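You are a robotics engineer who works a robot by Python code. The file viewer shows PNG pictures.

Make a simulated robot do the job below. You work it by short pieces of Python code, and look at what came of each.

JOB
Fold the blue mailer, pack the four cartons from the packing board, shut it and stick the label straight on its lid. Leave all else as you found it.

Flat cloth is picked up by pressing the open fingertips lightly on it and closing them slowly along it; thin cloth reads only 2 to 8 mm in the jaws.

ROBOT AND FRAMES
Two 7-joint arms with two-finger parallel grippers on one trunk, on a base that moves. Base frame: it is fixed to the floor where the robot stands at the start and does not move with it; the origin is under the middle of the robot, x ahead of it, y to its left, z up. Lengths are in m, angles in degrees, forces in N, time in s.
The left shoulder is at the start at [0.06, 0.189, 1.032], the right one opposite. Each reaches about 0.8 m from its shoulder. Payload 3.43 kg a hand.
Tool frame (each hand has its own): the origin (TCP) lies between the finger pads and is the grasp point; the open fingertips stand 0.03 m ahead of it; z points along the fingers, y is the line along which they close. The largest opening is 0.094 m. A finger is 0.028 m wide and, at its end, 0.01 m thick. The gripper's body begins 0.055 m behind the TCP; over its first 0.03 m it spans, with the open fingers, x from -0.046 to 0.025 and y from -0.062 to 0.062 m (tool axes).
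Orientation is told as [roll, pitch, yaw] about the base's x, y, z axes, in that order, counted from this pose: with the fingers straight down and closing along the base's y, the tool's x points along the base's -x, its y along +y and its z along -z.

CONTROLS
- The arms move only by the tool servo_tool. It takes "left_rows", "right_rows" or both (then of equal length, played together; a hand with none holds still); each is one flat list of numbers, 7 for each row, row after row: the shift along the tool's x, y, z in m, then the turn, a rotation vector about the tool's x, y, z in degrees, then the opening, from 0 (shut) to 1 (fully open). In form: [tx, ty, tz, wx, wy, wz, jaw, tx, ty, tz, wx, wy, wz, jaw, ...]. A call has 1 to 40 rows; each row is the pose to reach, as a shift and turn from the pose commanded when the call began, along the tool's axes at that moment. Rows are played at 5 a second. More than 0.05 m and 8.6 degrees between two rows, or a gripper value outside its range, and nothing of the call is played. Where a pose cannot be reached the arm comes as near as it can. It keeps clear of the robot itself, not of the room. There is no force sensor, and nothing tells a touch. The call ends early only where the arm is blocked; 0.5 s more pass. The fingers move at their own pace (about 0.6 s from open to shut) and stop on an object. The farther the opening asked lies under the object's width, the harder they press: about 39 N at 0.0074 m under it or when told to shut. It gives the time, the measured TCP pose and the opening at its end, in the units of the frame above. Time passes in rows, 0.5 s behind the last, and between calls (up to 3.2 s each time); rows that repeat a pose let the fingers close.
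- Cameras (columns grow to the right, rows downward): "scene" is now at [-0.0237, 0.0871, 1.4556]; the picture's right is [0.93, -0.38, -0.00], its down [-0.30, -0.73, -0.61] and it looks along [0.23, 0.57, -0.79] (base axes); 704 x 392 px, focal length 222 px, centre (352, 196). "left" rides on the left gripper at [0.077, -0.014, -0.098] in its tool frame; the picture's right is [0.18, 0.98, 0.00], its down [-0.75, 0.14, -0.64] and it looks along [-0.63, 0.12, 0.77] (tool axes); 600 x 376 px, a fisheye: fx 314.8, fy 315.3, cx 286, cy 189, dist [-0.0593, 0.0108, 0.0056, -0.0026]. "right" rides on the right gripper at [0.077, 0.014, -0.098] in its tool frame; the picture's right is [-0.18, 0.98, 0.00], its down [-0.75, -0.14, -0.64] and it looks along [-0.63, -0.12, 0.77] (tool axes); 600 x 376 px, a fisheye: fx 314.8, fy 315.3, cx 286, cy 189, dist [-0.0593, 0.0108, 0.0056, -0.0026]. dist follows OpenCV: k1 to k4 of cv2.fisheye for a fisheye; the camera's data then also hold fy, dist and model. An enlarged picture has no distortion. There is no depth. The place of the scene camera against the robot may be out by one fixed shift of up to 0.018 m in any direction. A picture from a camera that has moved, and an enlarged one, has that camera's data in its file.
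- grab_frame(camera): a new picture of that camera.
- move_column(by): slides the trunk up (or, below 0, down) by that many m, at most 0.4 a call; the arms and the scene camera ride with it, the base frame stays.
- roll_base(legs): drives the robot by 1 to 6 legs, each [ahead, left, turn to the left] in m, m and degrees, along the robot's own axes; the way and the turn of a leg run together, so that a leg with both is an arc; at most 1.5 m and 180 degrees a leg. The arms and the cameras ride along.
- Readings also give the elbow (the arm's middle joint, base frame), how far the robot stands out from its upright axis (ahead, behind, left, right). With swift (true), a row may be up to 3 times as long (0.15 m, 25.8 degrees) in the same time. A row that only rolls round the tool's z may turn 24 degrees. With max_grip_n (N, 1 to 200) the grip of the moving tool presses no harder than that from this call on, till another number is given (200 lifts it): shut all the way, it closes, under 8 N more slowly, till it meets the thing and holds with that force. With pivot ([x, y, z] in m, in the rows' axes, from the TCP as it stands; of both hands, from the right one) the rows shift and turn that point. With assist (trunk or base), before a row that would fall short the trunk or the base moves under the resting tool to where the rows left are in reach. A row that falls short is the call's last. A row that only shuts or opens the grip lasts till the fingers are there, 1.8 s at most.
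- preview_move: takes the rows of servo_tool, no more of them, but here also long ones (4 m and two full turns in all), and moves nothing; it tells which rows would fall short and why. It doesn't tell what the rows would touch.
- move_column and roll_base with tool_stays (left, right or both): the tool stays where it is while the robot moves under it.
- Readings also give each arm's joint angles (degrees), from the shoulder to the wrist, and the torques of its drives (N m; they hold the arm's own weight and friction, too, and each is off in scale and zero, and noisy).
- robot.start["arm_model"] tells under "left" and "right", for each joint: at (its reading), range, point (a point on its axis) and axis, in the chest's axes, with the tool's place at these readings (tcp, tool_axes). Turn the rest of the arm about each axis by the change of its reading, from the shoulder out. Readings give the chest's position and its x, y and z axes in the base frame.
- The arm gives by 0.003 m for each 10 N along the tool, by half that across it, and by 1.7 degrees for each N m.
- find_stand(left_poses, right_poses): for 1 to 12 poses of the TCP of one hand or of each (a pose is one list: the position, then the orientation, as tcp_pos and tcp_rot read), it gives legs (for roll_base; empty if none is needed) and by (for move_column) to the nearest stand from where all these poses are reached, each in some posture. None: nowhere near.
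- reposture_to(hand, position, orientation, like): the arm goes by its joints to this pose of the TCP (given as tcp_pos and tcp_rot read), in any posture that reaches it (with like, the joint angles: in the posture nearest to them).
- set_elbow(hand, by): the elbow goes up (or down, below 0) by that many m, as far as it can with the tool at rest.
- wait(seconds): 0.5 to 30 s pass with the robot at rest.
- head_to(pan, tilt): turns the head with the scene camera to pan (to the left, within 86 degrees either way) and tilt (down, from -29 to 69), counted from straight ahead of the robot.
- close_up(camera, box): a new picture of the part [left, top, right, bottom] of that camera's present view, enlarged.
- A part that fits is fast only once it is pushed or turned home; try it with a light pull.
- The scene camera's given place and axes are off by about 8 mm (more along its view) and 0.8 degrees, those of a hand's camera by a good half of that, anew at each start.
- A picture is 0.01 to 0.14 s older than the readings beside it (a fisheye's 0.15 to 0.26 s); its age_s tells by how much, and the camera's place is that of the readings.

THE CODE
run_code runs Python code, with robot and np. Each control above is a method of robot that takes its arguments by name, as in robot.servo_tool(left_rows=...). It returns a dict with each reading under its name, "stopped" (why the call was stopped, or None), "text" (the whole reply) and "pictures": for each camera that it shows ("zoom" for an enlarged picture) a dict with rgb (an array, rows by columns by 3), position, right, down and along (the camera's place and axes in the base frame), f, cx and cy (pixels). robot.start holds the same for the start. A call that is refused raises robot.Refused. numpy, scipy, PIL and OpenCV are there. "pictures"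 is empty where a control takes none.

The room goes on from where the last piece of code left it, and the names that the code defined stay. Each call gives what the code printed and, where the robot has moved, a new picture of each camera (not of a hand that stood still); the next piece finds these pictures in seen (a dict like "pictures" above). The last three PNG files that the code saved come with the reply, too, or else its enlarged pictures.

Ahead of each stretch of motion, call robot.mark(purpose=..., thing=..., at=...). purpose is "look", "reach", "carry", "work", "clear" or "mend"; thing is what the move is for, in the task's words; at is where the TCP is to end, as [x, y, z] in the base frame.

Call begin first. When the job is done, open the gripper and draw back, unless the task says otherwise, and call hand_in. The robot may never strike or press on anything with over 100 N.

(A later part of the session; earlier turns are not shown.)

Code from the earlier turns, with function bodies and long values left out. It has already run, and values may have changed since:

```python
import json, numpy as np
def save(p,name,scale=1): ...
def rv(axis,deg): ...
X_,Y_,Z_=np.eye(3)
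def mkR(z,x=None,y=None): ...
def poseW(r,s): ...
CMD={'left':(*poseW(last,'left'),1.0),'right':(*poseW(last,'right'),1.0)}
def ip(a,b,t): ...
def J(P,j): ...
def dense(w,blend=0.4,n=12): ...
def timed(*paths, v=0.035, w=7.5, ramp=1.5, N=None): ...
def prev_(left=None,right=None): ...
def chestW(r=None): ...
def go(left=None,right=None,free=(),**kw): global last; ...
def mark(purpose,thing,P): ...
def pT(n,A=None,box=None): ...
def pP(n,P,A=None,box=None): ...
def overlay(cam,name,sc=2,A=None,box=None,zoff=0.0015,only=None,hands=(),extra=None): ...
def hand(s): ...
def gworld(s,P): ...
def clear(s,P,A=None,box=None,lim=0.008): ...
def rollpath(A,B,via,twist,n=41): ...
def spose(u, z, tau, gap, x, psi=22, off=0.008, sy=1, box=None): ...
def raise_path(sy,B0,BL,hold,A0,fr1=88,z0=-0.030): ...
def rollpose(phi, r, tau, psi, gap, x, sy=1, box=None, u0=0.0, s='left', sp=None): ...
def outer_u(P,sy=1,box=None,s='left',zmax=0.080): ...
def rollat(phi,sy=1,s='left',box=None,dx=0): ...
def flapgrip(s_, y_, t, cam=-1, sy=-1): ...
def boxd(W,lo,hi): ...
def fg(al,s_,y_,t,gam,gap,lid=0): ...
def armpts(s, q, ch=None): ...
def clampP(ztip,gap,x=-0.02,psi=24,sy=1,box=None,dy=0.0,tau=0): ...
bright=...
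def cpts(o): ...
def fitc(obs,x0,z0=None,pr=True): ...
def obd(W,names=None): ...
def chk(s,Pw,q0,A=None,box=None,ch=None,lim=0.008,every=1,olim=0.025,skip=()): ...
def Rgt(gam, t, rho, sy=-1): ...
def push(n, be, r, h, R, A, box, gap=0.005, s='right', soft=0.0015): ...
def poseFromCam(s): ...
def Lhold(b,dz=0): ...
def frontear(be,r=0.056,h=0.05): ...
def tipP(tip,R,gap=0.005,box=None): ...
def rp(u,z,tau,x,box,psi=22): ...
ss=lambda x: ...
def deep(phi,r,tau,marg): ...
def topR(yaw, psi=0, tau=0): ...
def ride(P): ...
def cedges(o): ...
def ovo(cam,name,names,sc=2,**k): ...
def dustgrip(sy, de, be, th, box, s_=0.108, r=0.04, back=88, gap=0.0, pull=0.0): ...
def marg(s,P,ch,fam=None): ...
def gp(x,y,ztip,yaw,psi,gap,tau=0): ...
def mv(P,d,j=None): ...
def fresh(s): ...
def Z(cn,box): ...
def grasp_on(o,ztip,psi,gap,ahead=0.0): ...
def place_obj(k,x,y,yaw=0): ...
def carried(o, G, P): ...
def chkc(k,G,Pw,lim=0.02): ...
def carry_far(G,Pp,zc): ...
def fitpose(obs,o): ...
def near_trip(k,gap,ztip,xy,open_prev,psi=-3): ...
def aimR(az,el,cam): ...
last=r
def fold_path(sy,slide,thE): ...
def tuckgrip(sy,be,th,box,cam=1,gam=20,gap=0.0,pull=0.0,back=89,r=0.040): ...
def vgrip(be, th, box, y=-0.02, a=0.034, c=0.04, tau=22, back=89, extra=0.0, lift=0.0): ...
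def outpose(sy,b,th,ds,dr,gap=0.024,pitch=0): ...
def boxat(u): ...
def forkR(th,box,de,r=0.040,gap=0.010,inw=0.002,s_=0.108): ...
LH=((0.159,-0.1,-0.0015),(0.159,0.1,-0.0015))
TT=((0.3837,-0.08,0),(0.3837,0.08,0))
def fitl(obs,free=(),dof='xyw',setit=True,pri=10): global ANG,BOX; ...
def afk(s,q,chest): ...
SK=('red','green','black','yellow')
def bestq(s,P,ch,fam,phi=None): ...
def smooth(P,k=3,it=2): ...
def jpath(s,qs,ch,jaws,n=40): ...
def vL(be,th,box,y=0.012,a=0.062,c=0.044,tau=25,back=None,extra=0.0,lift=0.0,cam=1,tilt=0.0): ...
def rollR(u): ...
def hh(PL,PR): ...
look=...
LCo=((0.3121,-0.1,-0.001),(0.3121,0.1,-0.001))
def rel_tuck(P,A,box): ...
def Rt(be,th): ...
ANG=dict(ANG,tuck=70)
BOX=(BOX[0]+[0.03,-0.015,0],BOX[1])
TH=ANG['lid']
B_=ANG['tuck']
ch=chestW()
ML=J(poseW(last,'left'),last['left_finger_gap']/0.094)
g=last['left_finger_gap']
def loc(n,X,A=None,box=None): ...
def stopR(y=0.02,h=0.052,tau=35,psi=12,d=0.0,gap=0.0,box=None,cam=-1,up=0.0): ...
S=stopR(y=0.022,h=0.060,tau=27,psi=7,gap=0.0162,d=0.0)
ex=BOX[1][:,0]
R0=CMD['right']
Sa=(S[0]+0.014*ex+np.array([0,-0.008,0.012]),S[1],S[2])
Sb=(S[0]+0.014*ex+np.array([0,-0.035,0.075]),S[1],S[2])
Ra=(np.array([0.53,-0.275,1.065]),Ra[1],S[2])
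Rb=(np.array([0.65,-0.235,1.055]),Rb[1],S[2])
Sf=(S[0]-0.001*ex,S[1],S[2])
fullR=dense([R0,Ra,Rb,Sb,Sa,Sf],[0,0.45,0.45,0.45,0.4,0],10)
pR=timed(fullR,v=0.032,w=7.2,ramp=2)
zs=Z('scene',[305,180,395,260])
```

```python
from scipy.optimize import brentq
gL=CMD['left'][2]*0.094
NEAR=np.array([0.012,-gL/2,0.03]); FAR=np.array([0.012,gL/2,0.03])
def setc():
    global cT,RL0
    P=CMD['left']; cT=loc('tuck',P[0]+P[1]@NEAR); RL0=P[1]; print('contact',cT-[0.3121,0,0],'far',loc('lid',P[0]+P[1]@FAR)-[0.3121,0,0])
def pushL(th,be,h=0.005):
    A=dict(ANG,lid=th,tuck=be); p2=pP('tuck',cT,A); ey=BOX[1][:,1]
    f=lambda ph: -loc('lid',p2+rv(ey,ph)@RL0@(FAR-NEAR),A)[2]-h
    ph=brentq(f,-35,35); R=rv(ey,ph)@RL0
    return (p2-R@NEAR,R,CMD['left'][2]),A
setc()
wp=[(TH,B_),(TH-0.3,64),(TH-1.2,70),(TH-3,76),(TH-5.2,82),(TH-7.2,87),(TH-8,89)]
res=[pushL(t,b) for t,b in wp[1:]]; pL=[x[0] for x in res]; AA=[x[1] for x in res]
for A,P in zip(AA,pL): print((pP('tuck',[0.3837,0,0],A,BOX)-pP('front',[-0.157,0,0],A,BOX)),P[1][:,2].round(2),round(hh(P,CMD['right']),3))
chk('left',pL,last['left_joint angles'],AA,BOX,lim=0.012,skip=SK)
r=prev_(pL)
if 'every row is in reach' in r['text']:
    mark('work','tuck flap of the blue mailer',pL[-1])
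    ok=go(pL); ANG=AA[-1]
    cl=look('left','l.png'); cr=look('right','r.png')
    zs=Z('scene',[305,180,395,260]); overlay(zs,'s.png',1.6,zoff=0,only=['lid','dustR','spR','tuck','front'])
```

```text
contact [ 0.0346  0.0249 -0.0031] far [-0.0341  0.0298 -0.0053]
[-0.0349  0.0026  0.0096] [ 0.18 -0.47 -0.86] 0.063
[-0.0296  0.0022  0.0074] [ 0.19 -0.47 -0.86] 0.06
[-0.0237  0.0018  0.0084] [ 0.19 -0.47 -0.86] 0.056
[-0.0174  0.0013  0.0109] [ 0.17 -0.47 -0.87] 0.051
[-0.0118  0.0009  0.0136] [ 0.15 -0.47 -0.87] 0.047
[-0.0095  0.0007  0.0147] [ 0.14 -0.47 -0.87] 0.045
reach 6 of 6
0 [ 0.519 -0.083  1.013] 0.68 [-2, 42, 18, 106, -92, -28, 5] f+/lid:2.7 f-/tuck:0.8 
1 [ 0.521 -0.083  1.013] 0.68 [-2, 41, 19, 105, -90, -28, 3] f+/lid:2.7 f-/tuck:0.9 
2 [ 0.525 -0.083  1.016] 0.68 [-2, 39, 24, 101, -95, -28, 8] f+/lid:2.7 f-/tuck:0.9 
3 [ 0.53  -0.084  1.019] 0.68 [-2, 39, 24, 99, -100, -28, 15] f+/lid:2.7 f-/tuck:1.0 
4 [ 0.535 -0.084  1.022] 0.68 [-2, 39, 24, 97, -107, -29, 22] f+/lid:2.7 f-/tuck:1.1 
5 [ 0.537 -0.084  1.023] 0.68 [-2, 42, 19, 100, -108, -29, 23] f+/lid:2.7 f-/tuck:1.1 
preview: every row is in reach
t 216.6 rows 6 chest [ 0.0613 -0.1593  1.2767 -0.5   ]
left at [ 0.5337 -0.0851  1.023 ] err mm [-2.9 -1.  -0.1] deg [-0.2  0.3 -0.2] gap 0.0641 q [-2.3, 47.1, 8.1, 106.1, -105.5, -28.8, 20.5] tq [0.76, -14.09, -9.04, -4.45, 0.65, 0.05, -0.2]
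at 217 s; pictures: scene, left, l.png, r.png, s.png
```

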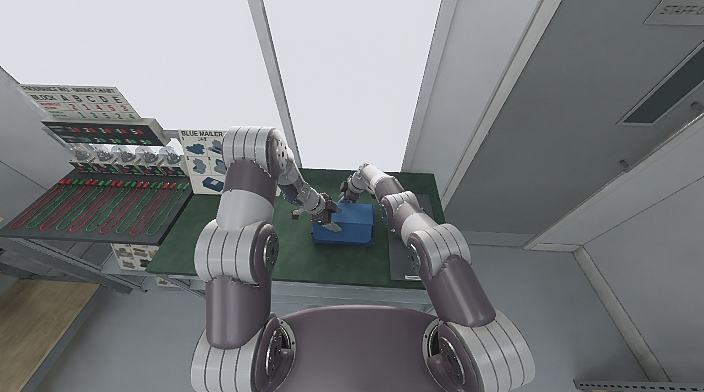

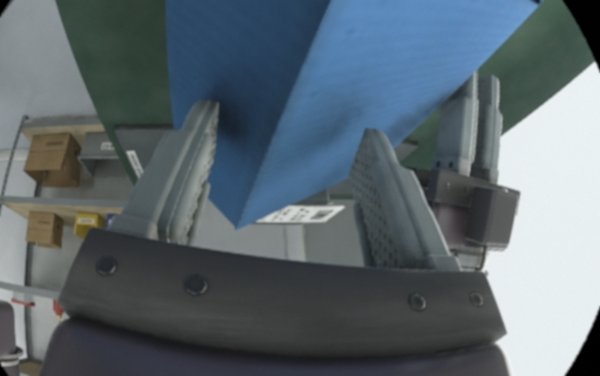

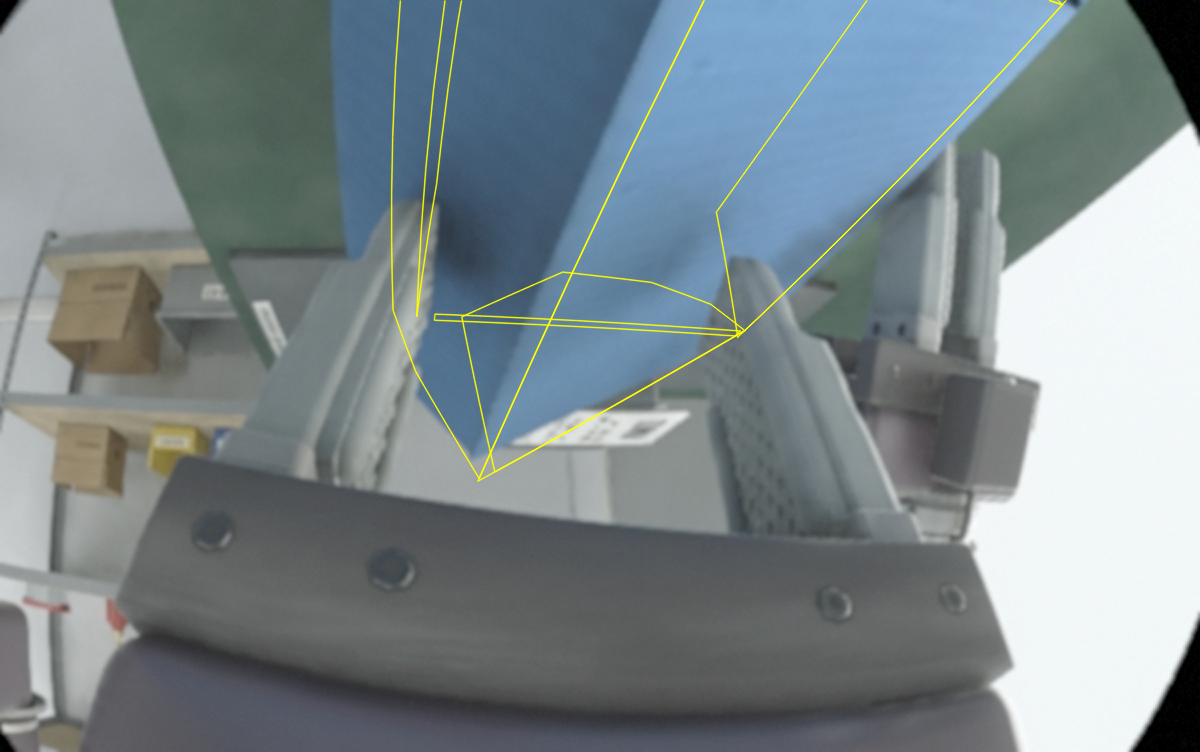

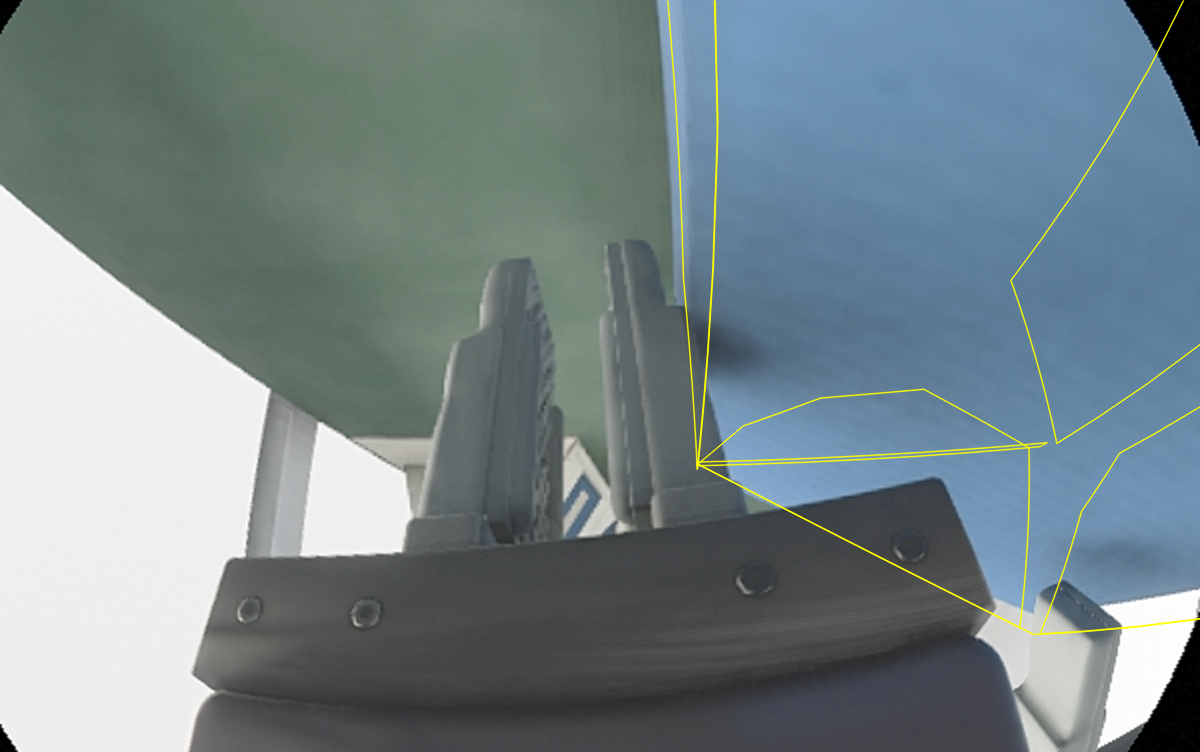

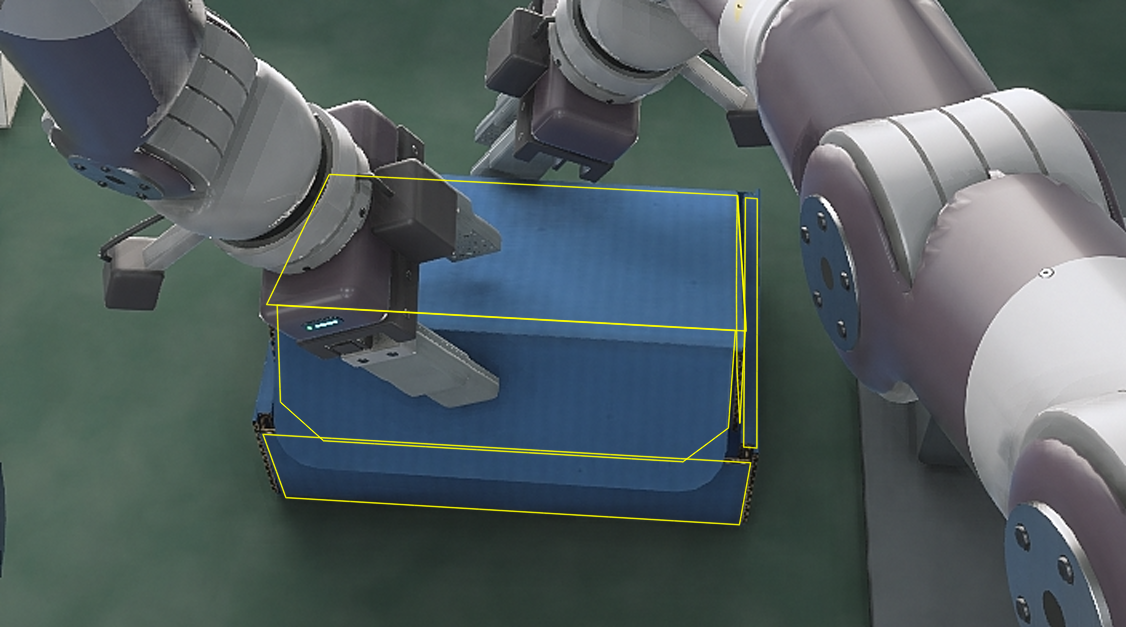

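```python
obs=[(zs,1.6,738,192,'lid',(0.159,-0.1118,-0.0015)),(zs,1.6,450,177,'lid',*LH),(zs,1.6,744,348,'lid',(0.3121,-0.1118,-0.001)),(zs,1.6,460,331,'lid',*LCo),
 (zs,1.6,330,468,'tuck',*TT),(zs,1.6,670,491,'tuck',*TT),(zs,1.6,261,432,'front',(-0.157,0.1198,0)),(zs,1.6,752,463,'front',(-0.157,-0.1198,0)),(zs,1.6,279,495,'front',(-0.0788,0.1198,0)),(zs,1.6,745,524,'front',(-0.0788,-0.1198,0)),
 (cr,2,1190,592,'lid',*LCo),(cr,2,1115,603,'lid',*LCo),(cr,2,716,20,'lid',*LH),
 (cl,2,473,457,'lid',(0.3121,-0.1118,-0.001)),(cl,2,662,2,'lid',*LCo),(cl,2,1074,8,'lid',(0.159,0.1118,-0.001)),(cl,2,790,292,'lid',*LH),(cl,2,331,20,'tuck',*TT),(cl,2,345,240,'tuck',*TT)]
_b,_A=fitl(obs,('back','lid','tuck','front'),'xywzrp',setit=False,pri=50)
_b,_A=fitl(obs,('back','lid','tuck','front'),'xywz',setit=True,pri=50)
ML=poseW(last,'left'); print(loc('tuck',ML[0]+ML[1]@NEAR)-[0.3121,0,0],loc('lid',ML[0]+ML[1]@FAR)-[0.3121,0,0]); setc()
print(pP('tuck',[0.3837,0,0])-pP('front',[-0.157,0,0]))
print(last['right_joint torques'],last['right_finger_gap'])
z1=Z('left',[160,60,300,160]); save(z1,'l.png',1.5)
```

```text
box [ 0.5818 -0.1172  0.8646] rpy [ 0.6  3.4 -4.2] {'back': 91.5, 'lid': 66.5, 'tuck': 73.2, 'front': 82.2} res mm [ 0.5 -0.8  1.1 -0.9  0.5 -0.1  1.4  0.1  0.7  3.2 -0.7  0.3 -1.8  1.4  1.4  2.5  0.2  0.2 -0.4]
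box [ 0.5864 -0.1179  0.8602] rpy [ 0.   0.  -4.5] {'back': 91.6, 'lid': 63.0, 'tuck': 73.4, 'front': 85.8} res mm [ 0.4 -0.8  0.9 -0.8  0.5 -0.   0.2  1.5  2.8  3.8 -0.7 -0.1 -1.2  2.5  1.4  2.6 -0.3 -0.1 -0. ]
[ 0.0277  0.023  -0.0015] [-0.0434  0.028  -0.0098]
contact [0.0258 0.0242 0.0007] far [-0.0459  0.0294 -0.0113]
[-0.0251  0.002   0.0145]
[-1.26, -16.07, -5.9, -2.44, 0.27, -0.77, 0.01] 0.0157
at 217 s; pictures: l.png
```

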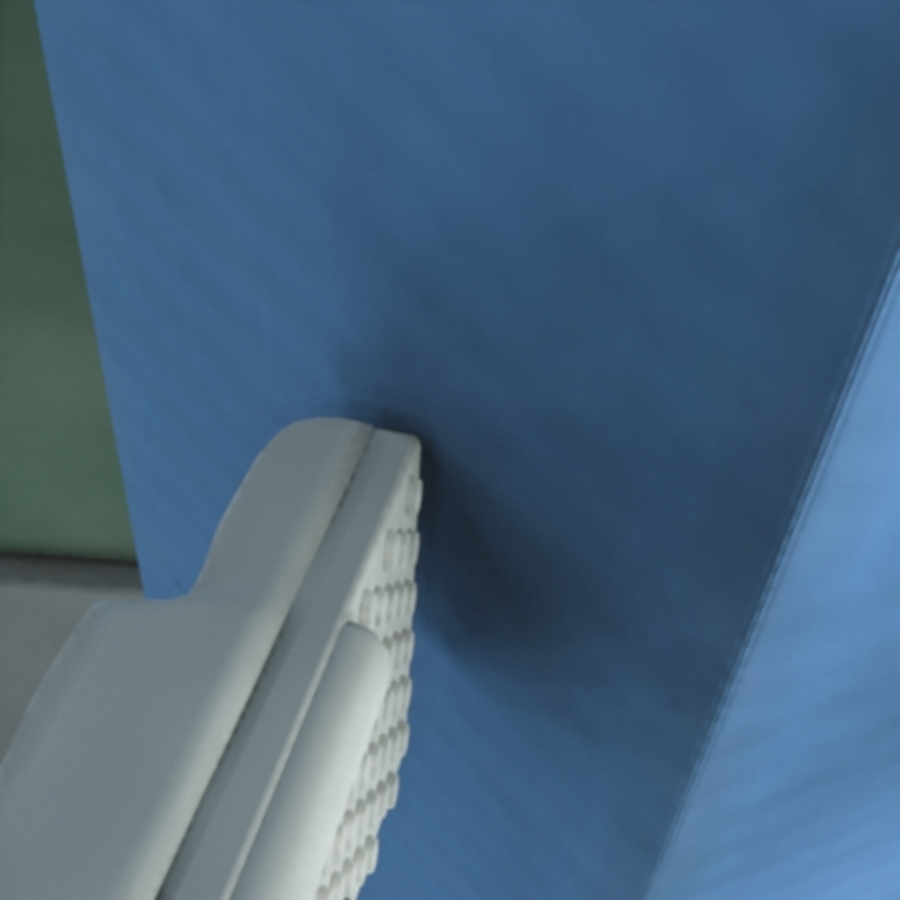

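```python
TH=ANG['lid']; B_=ANG['tuck']
wp=[(TH-0.5,78,0.011),(TH-1.6,84,0.010),(TH-3.0,90,0.009),(TH-4.4,96,0.008),(TH-5.3,102,0.007),(TH-5.7,106,0.006),(TH-5.8,108,0.006)]
res=[pushL(*w) for w in wp]; pL=[x[0] for x in res]; AA=[x[1] for x in res]
for A,P in zip(AA,pL): print((pP('tuck',[0.3837,0,0],A,BOX)-pP('front',[-0.157,0,0],A,BOX)),P[1][:,2].round(2),round(hh(P,CMD['right']),3))
chk('left',pL,last['left_joint angles'],AA,BOX,lim=0.012,skip=SK)
r=prev_(pL)
if 'every row is in reach' in r['text']:
    mark('work','tuck flap of the blue mailer',pL[-1])
    ok=go(pL); ANG=AA[-1]
    cl=look('left','l.png'); cr=look('right','r.png')
    zs=Z('scene',[305,180,395,260]); overlay(zs,'s.png',1.6,zoff=0,only=['lid','dustR','spR','tuck','front'])
```

```text
[-0.0205  0.0016  0.0124] [ 0.14 -0.47 -0.87] 0.043
[-0.0143  0.0011  0.0115] [ 0.11 -0.46 -0.88] 0.039
[-0.0076  0.0006  0.0119] [ 0.07 -0.46 -0.88] 0.035
[-0.0006  0.0001  0.0126] [ 0.03 -0.46 -0.89] 0.03
[ 0.0065 -0.0005  0.0124] [-0.01 -0.46 -0.89] 0.027
[ 0.0113 -0.0009  0.012 ] [-0.04 -0.45 -0.89] 0.024
[ 0.0138 -0.0011  0.0117] [-0.04 -0.45 -0.89] 0.023
reach 7 of 7
0 [ 0.539 -0.084  1.023] 0.68 [-2, 44, 14, 101, -108, -29, 24] f+/lid:8.7 f-/tuck:-1.2 
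1 [ 0.543 -0.085  1.024] 0.68 [-2, 45, 15, 99, -114, -30, 31] f+/lid:7.7 f-/tuck:-1.4 
2 [ 0.548 -0.085  1.025] 0.68 [-2, 47, 11, 98, -121, -32, 38] f+/lid:6.7 f-/lid:10.5 f-/tuck:-1.5 
3 [ 0.553 -0.085  1.026] 0.68 [-2, 52, 4, 98, -127, -35, 46] f+/lid:5.6 f-/lid:7.6 f-/tuck:-1.4 
4 [ 0.558 -0.086  1.026] 0.68 [-2, 56, -1, 97, -132, -38, 52] f+/lid:4.6 f-/lid:4.5 f-/tuck:-1.5 
5 [ 0.561 -0.086  1.025] 0.68 [-2, 54, 3, 92, -135, -40, 56] f+/lid:3.6 f-/lid:2.1 f-/tuck:-1.5 
6 [ 0.562 -0.086  1.025] 0.68 [-2, 58, -3, 95, -136, -40, 57] f+/lid:3.6 f-/lid:1.1 f-/tuck:-1.5 
preview: every row is in reach
t 218.2 rows 7 chest [ 0.061  -0.1595  1.2767 -0.5   ]
left at [ 0.5606 -0.0869  1.0249] err mm [-1.8 -0.8  0. ] deg [-0.4  1.1  0. ] gap 0.065 q [-2.6, 57.4, -2.0, 94.1, -136.2, -41.6, 57.7] tq [1.05, -15.74, -11.05, -7.02, 0.95, 1.89, -0.19]
at 218 s; pictures: scene, left, l.png, r.png, s.png
```

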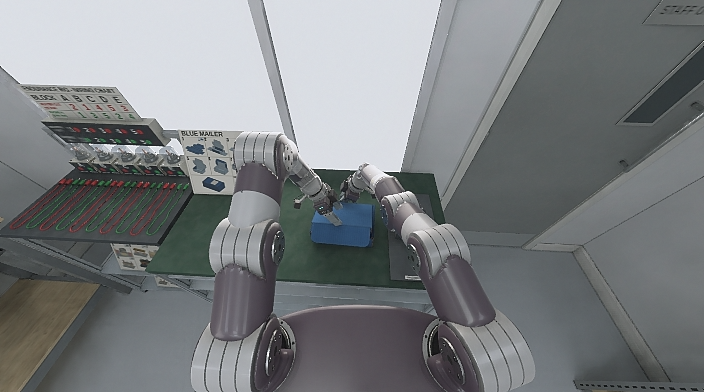

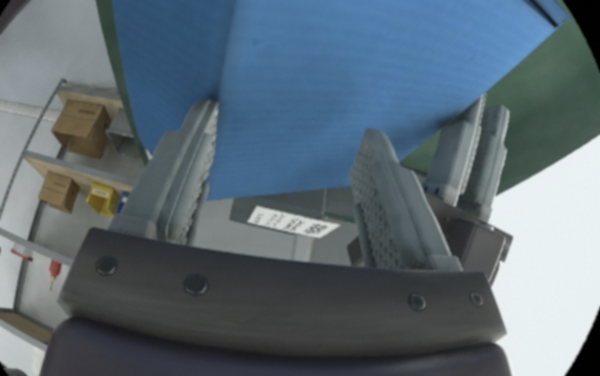

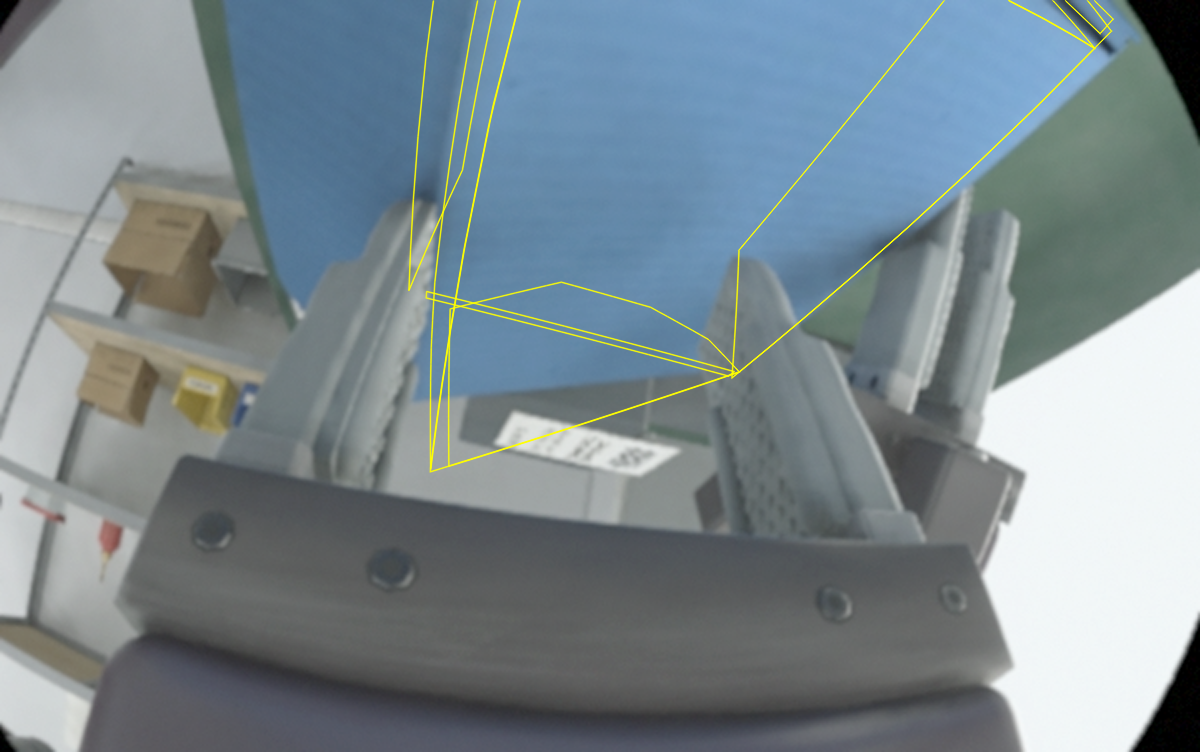

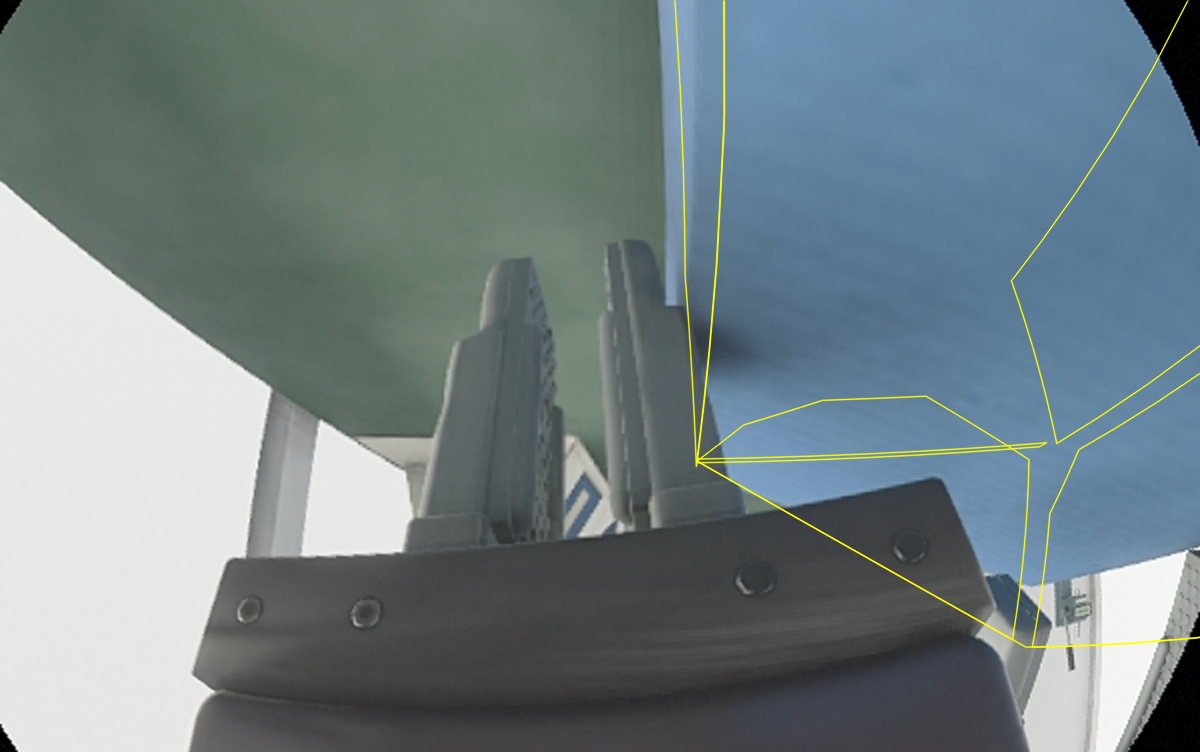

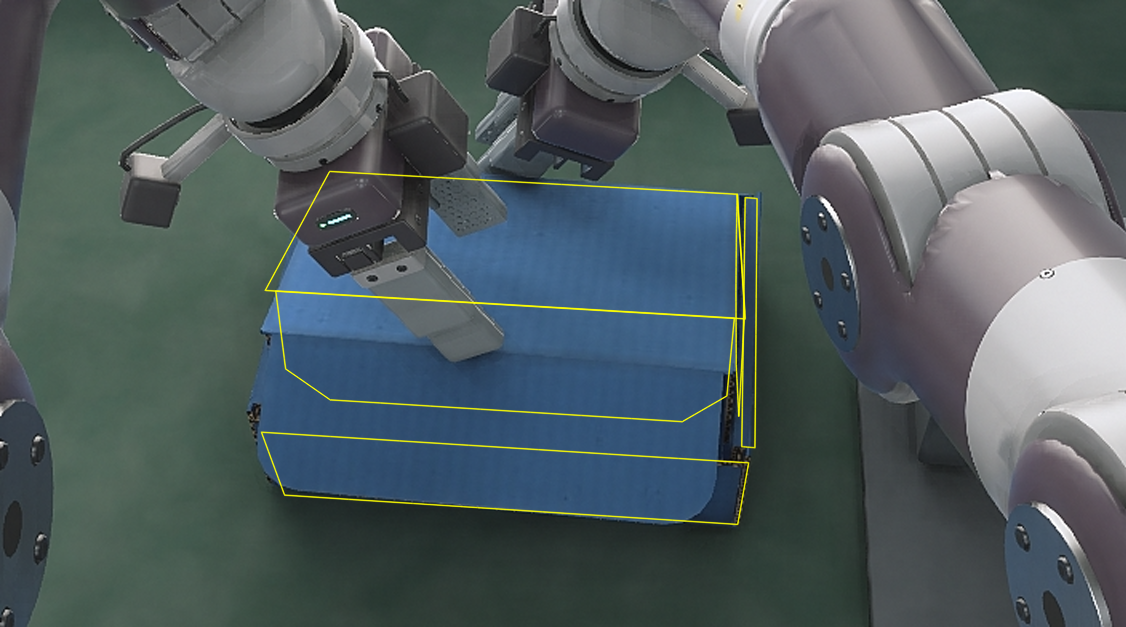

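```python
obs=[(zs,1.6,742,196,'lid',(0.159,-0.1118,-0.0015)),(zs,1.6,735,373,'lid',(0.3121,-0.1118,-0.001)),(zs,1.6,261,331,'lid',(0.3121,0.1118,-0.001)),
 (zs,1.6,310,493,'tuck',*TT),(zs,1.6,660,523,'tuck',*TT),(zs,1.6,252,420,'front',(-0.157,0.1198,0)),(zs,1.6,745,464,'front',(-0.157,-0.1198,0)),(zs,1.6,738,523,'front',(-0.0788,-0.1198,0)),
 (cr,2,1190,550,'lid',*LCo),(cr,2,1040,584,'lid',*LCo),(cr,2,702,20,'lid',*LH),
 (cl,2,470,2,'lid',*LCo),(cl,2,1110,52,'lid',(0.159,0.1118,-0.001)),(cl,2,810,322,'lid',*LH),(cl,2,222,20,'tuck',*TT),(cl,2,258,240,'tuck',*TT)]
ANG=dict(ANG,lid=67,tuck=55)
_b,_A=fitl(obs,('back','lid','tuck','front'),'xywzrp',setit=False,pri=50)
_b,_A=fitl(obs,('back','lid','tuck','front'),'xywz',setit=True,pri=50)
ML=poseW(last,'left'); print(loc('tuck',ML[0]+ML[1]@NEAR)-[0.3121,0,0],loc('lid',ML[0]+ML[1]@FAR)-[0.3121,0,0])
MR=poseW(last,'right'); print([loc('back',MR[0]+MR[1]@[x,0.008+0.016,z]).round(4) for x in(-0.014,0.014) for z in(0.003,-0.01)])
print(pP('tuck',[0.3837,0,0])-pP('front',[-0.157,0,0]),last['right_joint torques'])
```

```text
box [ 0.5835 -0.1179  0.8673] rpy [-0.4  4.1 -6.3] {'back': 93.2, 'lid': 70.4, 'tuck': 42.5, 'front': 80.5} res mm [ 1.6  1.1  1.3 -0.3  0.2  0.4  0.6  1.7 -0.3 -0.3  3.7 -0.2  5.1  1.2  0.8 -0.8]
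box [ 0.5893 -0.1174  0.8617] rpy [ 0.   0.  -6.1] {'back': 93.2, 'lid': 66.4, 'tuck': 42.1, 'front': 84.9} res mm [ 2.   0.8  1.1 -0.4  0.3  2.2  1.4  3.2 -0.4  0.1  3.3 -0.1  4.5  1.2  1.1 -1.1]
[-0.0033  0.0206  0.0015] [-0.0646  0.0275 -0.0192]
[array([ 0.1649,  0.0249, -0.0015]), array([ 0.1765,  0.0189, -0.0008]), array([ 0.1522,  0.    , -0.0034]), array([ 0.1637, -0.0059, -0.0027])]
[-0.0496  0.0053  0.0292] [-2.71, -15.27, -5.69, -2.44, 0.47, -1.6, 0.06]
at 218 s; pictures: none, as the robot has not moved
```

```python
def vN(pn,tilt,gap=0.094,tau=28,box=None):
    # near fingertip corner at world point pn; tilt>0: fingers point away from the robot
    Rb=(box or BOX)[1]; ey=Rb[:,1]; yy=rv(ey,-tilt)@Rb[:,0]; d=np.cross(yy,ey); d=d if d[2]<0 else -d
    z=d*np.cos(np.radians(tau))-ey*np.sin(np.radians(tau)); R=mkR(z,y=yy)
    return (np.asarray(pn)-R@[0.012,-gap/2,0.03],R,gap/0.094)
def hp(dx,dz,y=0.008): return pP('lid',[0.159,y,0])+BOX[1]@[dx,0,dz]
L0=CMD['left']; n0=L0[0]+L0[1]@NEAR; print('near now rel hinge',(n0-hp(0,0))@BOX[1])
W1=vN(hp(-0.160,0.078,0.016),-2,0.080); W2=vN(hp(-0.200,0.082),2,0.094)
pL=timed(dense([L0,W1,W2],[0,0.4,0],10),v=0.02,w=6,ramp=1.2); print(len(pL))
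chk('left',pL,last['left_joint angles'],ANG,BOX,lim=0.025,skip=SK); print([float(round(hh(a,CMD['right']),3)) for a in pL])
print(clear('left',W2,dict(ANG,lid=54),lim=0.03))
r=prev_(pL)
if 'every row is in reach' in r['text']:
    mark('mend','tuck flap of the blue mailer',pL[-1])
    ok=go(pL)
    cl=look('left','l.png'); cr=look('right','r.png')
    zs=Z('scene',[305,180,395,260]); overlay(zs,'s.png',1.6,zoff=0,only=['lid','dustR','spR','tuck','front'])
```

```text
near now rel hinge [-0.1376  0.0138  0.0525]
5
reach 5 of 5
0 [ 0.559 -0.088  1.031] 0.72 [-2, 48, 15, 85, -137, -42, 57] f+/lid:23.2 f-/lid:2.7 f-/tuck:2.7 
1 [ 0.55  -0.092  1.045] 0.82 [-3, 47, 12, 89, -137, -43, 55] f-/lid:20.5 f-/tuck:19.9 
2 [ 0.535 -0.095  1.053] 0.9 [-3, 44, 13, 93, -135, -41, 50]  
3 [ 0.518 -0.097  1.056] 0.97 [-4, 36, 23, 94, -131, -39, 46]  
4 [ 0.511 -0.098  1.058] 1.0 [-4, 36, 19, 99, -128, -37, 43]  
[0.025, 0.028, 0.037, 0.048, 0.053]
f+/lid:11.9 f+/tuck:21.2 f-/tuck:8.0
preview: every row is in reach
t 219.6 rows 5 chest [ 0.0616 -0.1594  1.2766 -0.5   ]
left at [ 0.5111 -0.0975  1.0573] err mm [-0.2  0.  -0.3] deg [-0.   0.1  0. ] gap 0.0915 q [-4.3, 45.0, 2.5, 108.4, -126.2, -35.4, 40.4] tq [-0.08, -13.03, -7.95, -2.98, 0.16, -0.52, -0.1]
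at 220 s; pictures: scene, left, l.png, r.png, s.png
```

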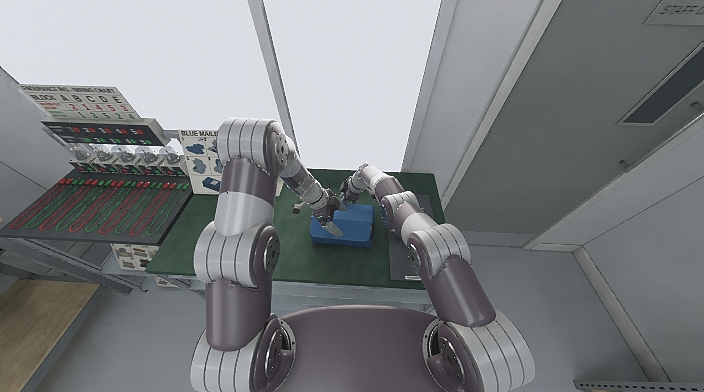

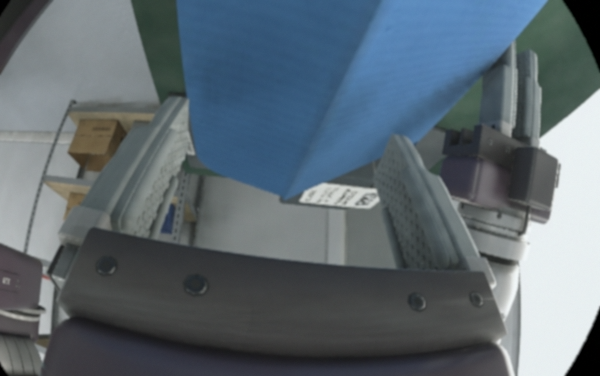

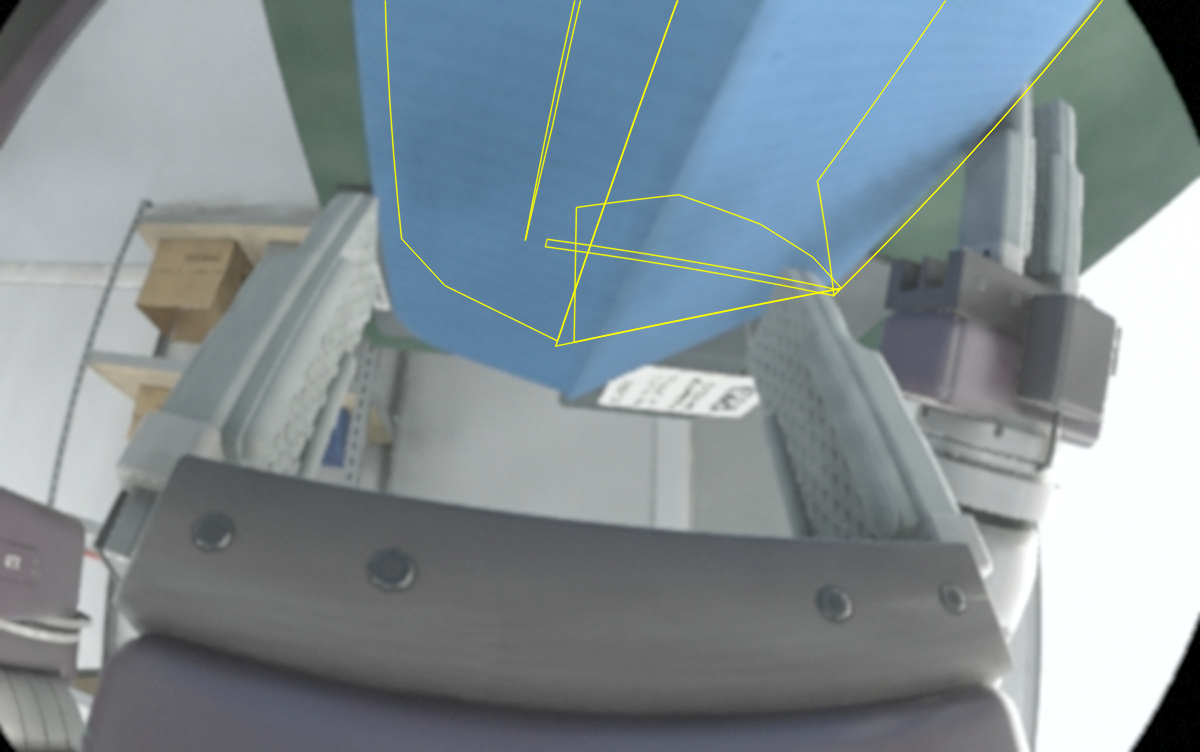

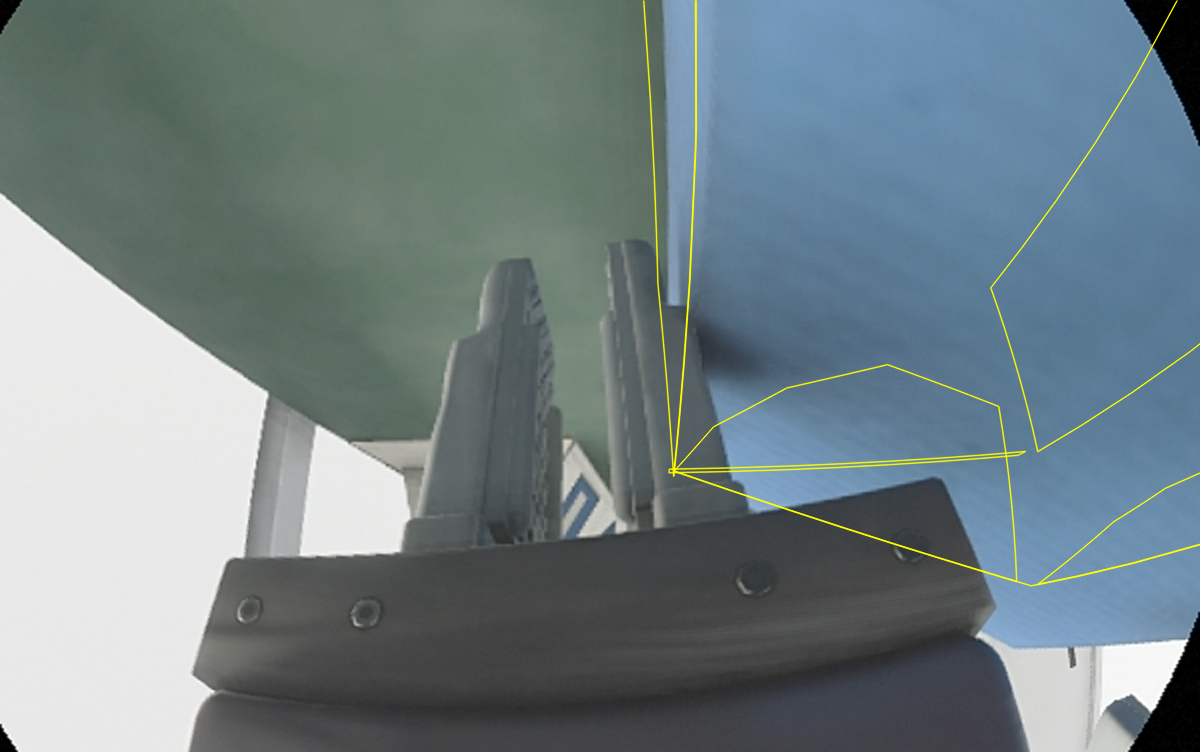

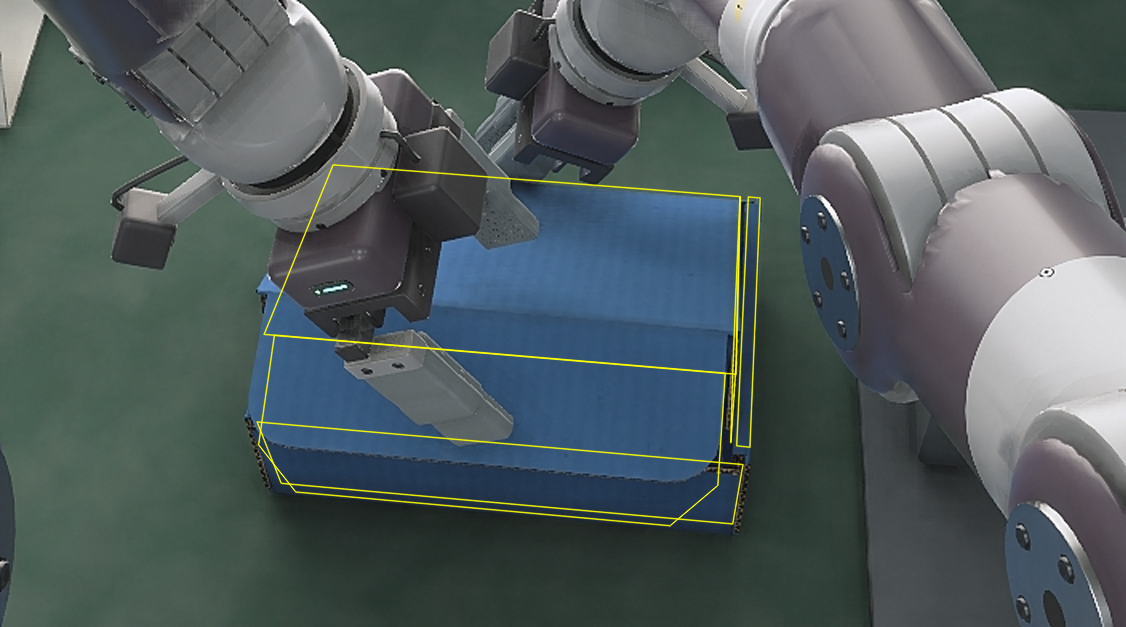

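```python
cl=look('left','l.png',only=()); cr=look('right','r.png',only=())
zs=Z('scene',[305,180,395,260]); save(bright(zs,190),'s.png',1.6)
```

```text
at 220 s; pictures: l.png, r.png, s.png
```

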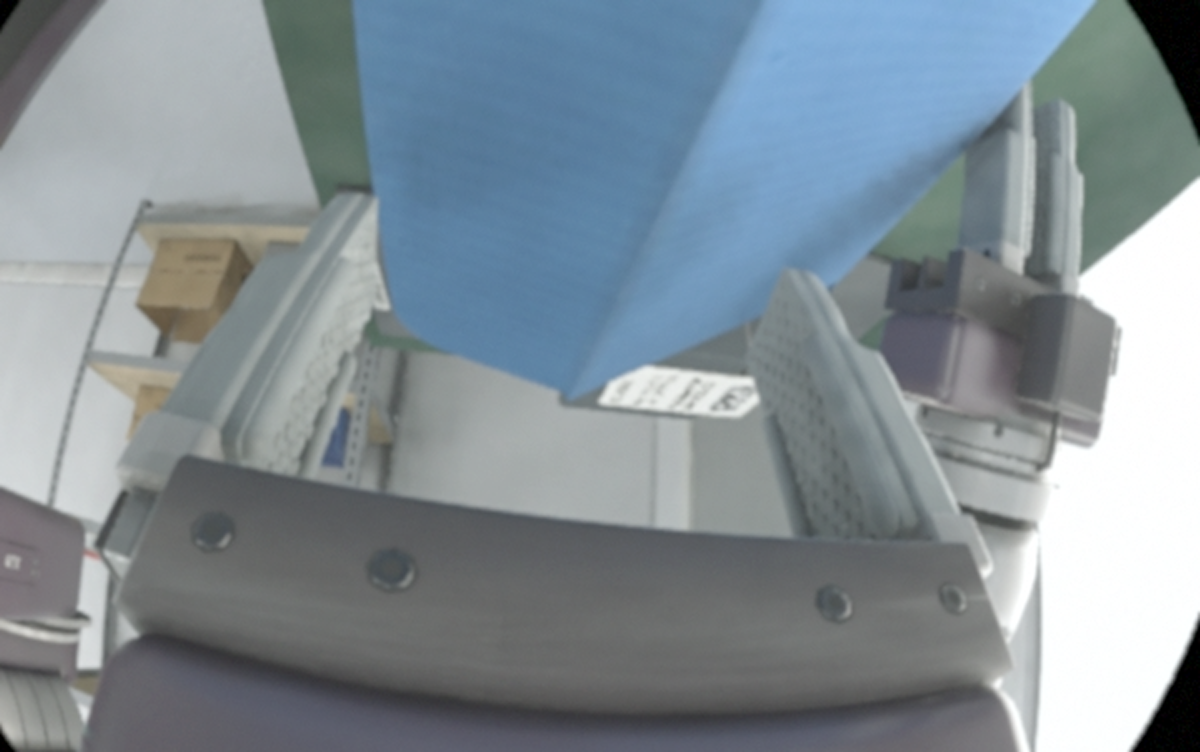

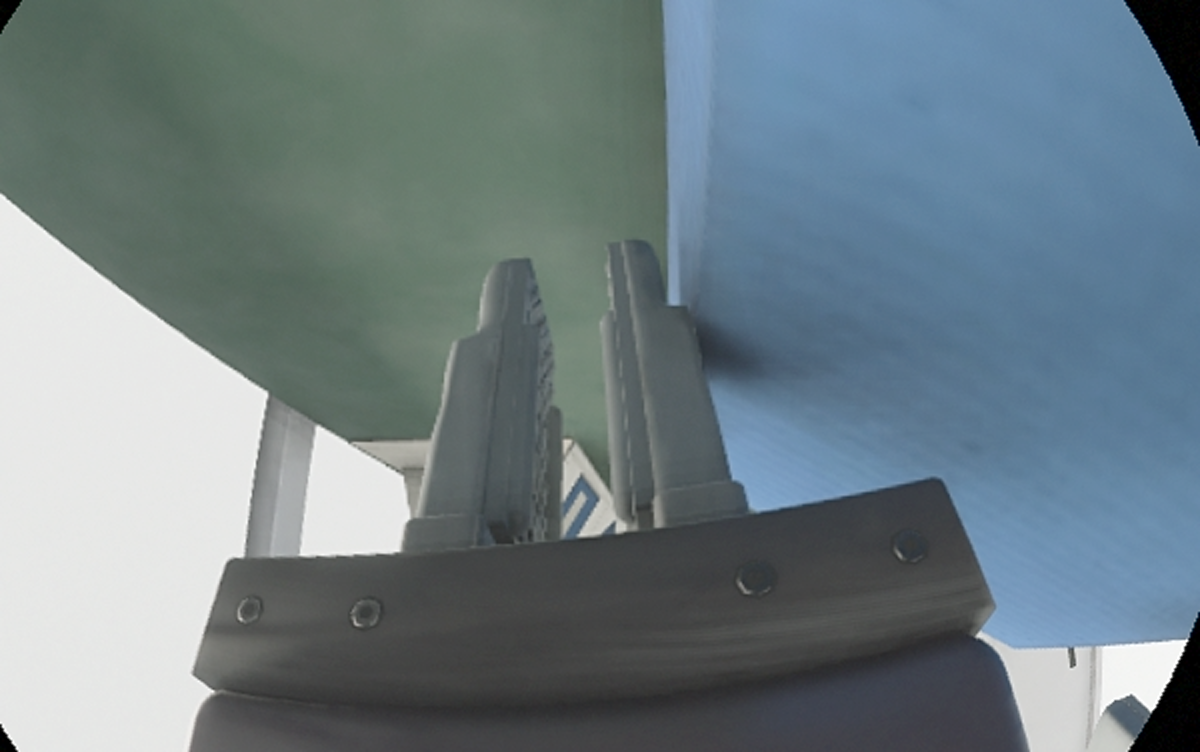

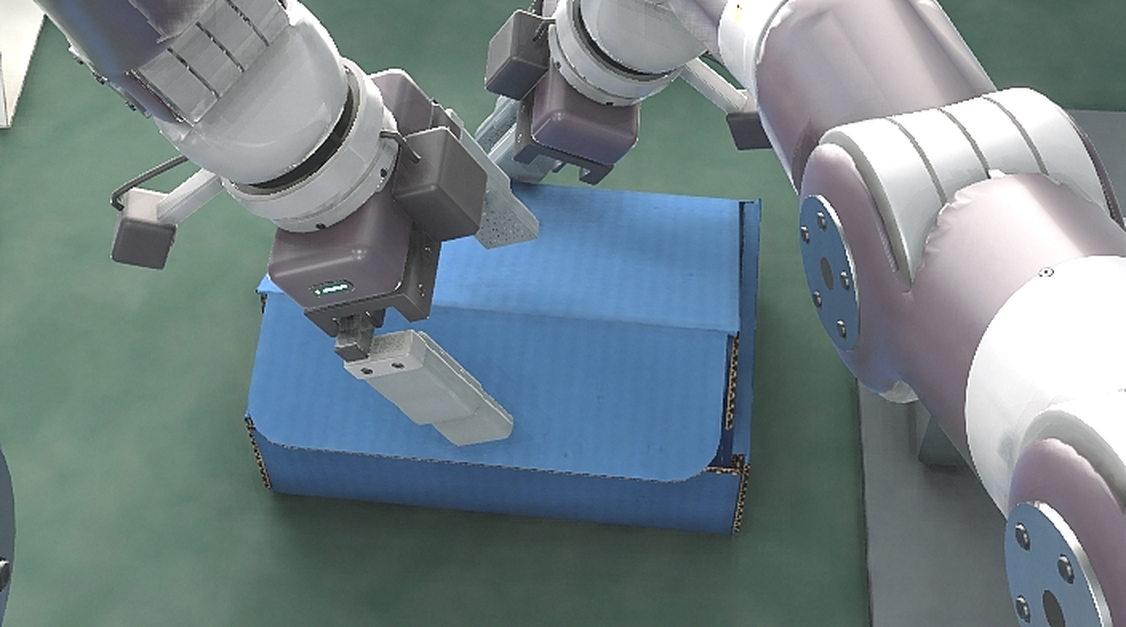

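```python
obs=[(zs,1.6,740,200,'lid',(0.159,-0.1118,-0.0015)),(zs,1.6,520,183,'lid',*LH),(zs,1.6,738,333,'lid',(0.3121,-0.1118,-0.001)),(zs,1.6,257,291,'lid',(0.3121,0.1118,-0.001)),
 (zs,1.6,300,448,'tuck',*TT),(zs,1.6,655,480,'tuck',*TT),(zs,1.6,742,472,'front',(-0.157,-0.1198,0)),(zs,1.6,734,533,'front',(-0.0788,-0.1198,-0.001)),(zs,1.6,272,491,'front',(-0.0788,0.1198,-0.001)),
 (cr,2,1190,638,'lid',*LCo),(cr,2,1014,647,'lid',(0.3121,0.1118,-0.001)),(cr,2,712,20,'lid',*LH),
 (cl,2,568,399,'lid',(0.3121,-0.1118,-0.001)),(cl,2,762,2,'lid',*LCo),(cl,2,1093,3,'lid',*LH),(cl,2,835,283,'lid',*LH),(cl,2,355,20,'tuck',*TT),(cl,2,374,180,'tuck',*TT)]
ANG=dict(ANG,lid=58,tuck=42)
_b,_A=fitl(obs,('back','lid','tuck','front'),'xywzrp',setit=False,pri=50)
_b,_A=fitl(obs,('back','lid','tuck','front'),'xywz',setit=True,pri=50)
ML=poseW(last,'left'); g=last['left_finger_gap']; print(loc('tuck',ML[0]+ML[1]@[0.012,-g/2,0.03])-[0.3121,0,0],loc('lid',ML[0]+ML[1]@[0.012,g/2,0.03])-[0.3121,0,0])
MR=poseW(last,'right'); print([loc('back',MR[0]+MR[1]@[x,0.008+0.016,z]).round(4) for x in(-0.014,0.014) for z in(0.003,-0.01)])
print(pP('tuck',[0.3837,0,0])-pP('front',[-0.157,0,0]),last['right_joint torques'])
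```

```text
box [ 0.5783 -0.116   0.8677] rpy [-0.1  5.4 -6.4] {'back': 92.9, 'lid': 62.3, 'tuck': 41.4, 'front': 79.4} res mm [ 0.6  0.1  0.1  1.1  0.   0.3  0.1  1.1  0.3 -0.7  0.3  1.5  1.4 -0.8  0.1 -1.7 -0.3  0.4]
box [ 0.5858 -0.1166  0.8605] rpy [ 0.   0.  -6.3] {'back': 93.1, 'lid': 56.8, 'tuck': 41.5, 'front': 85.3} res mm [ 0.7 -0.   0.1  1.   0.1  0.4  0.8  2.   3.1 -0.6  0.2  1.6  1.3 -0.7 -0.1 -1.7 -0.2  0.5]
[ 0.0607  0.007  -0.0184] [-0.0199  0.0074 -0.0223]
[array([ 0.1646,  0.0269, -0.0025]), array([ 0.1762,  0.0209, -0.0019]), array([ 0.1519,  0.002 , -0.0042]), array([ 0.1634, -0.0039, -0.0036])]
[-0.0426  0.0047  0.065 ] [0.06, -17.58, -6.71, -3.32, 0.18, 0.13, -0.07]
at 220 s; pictures: none, as the robot has not moved
```

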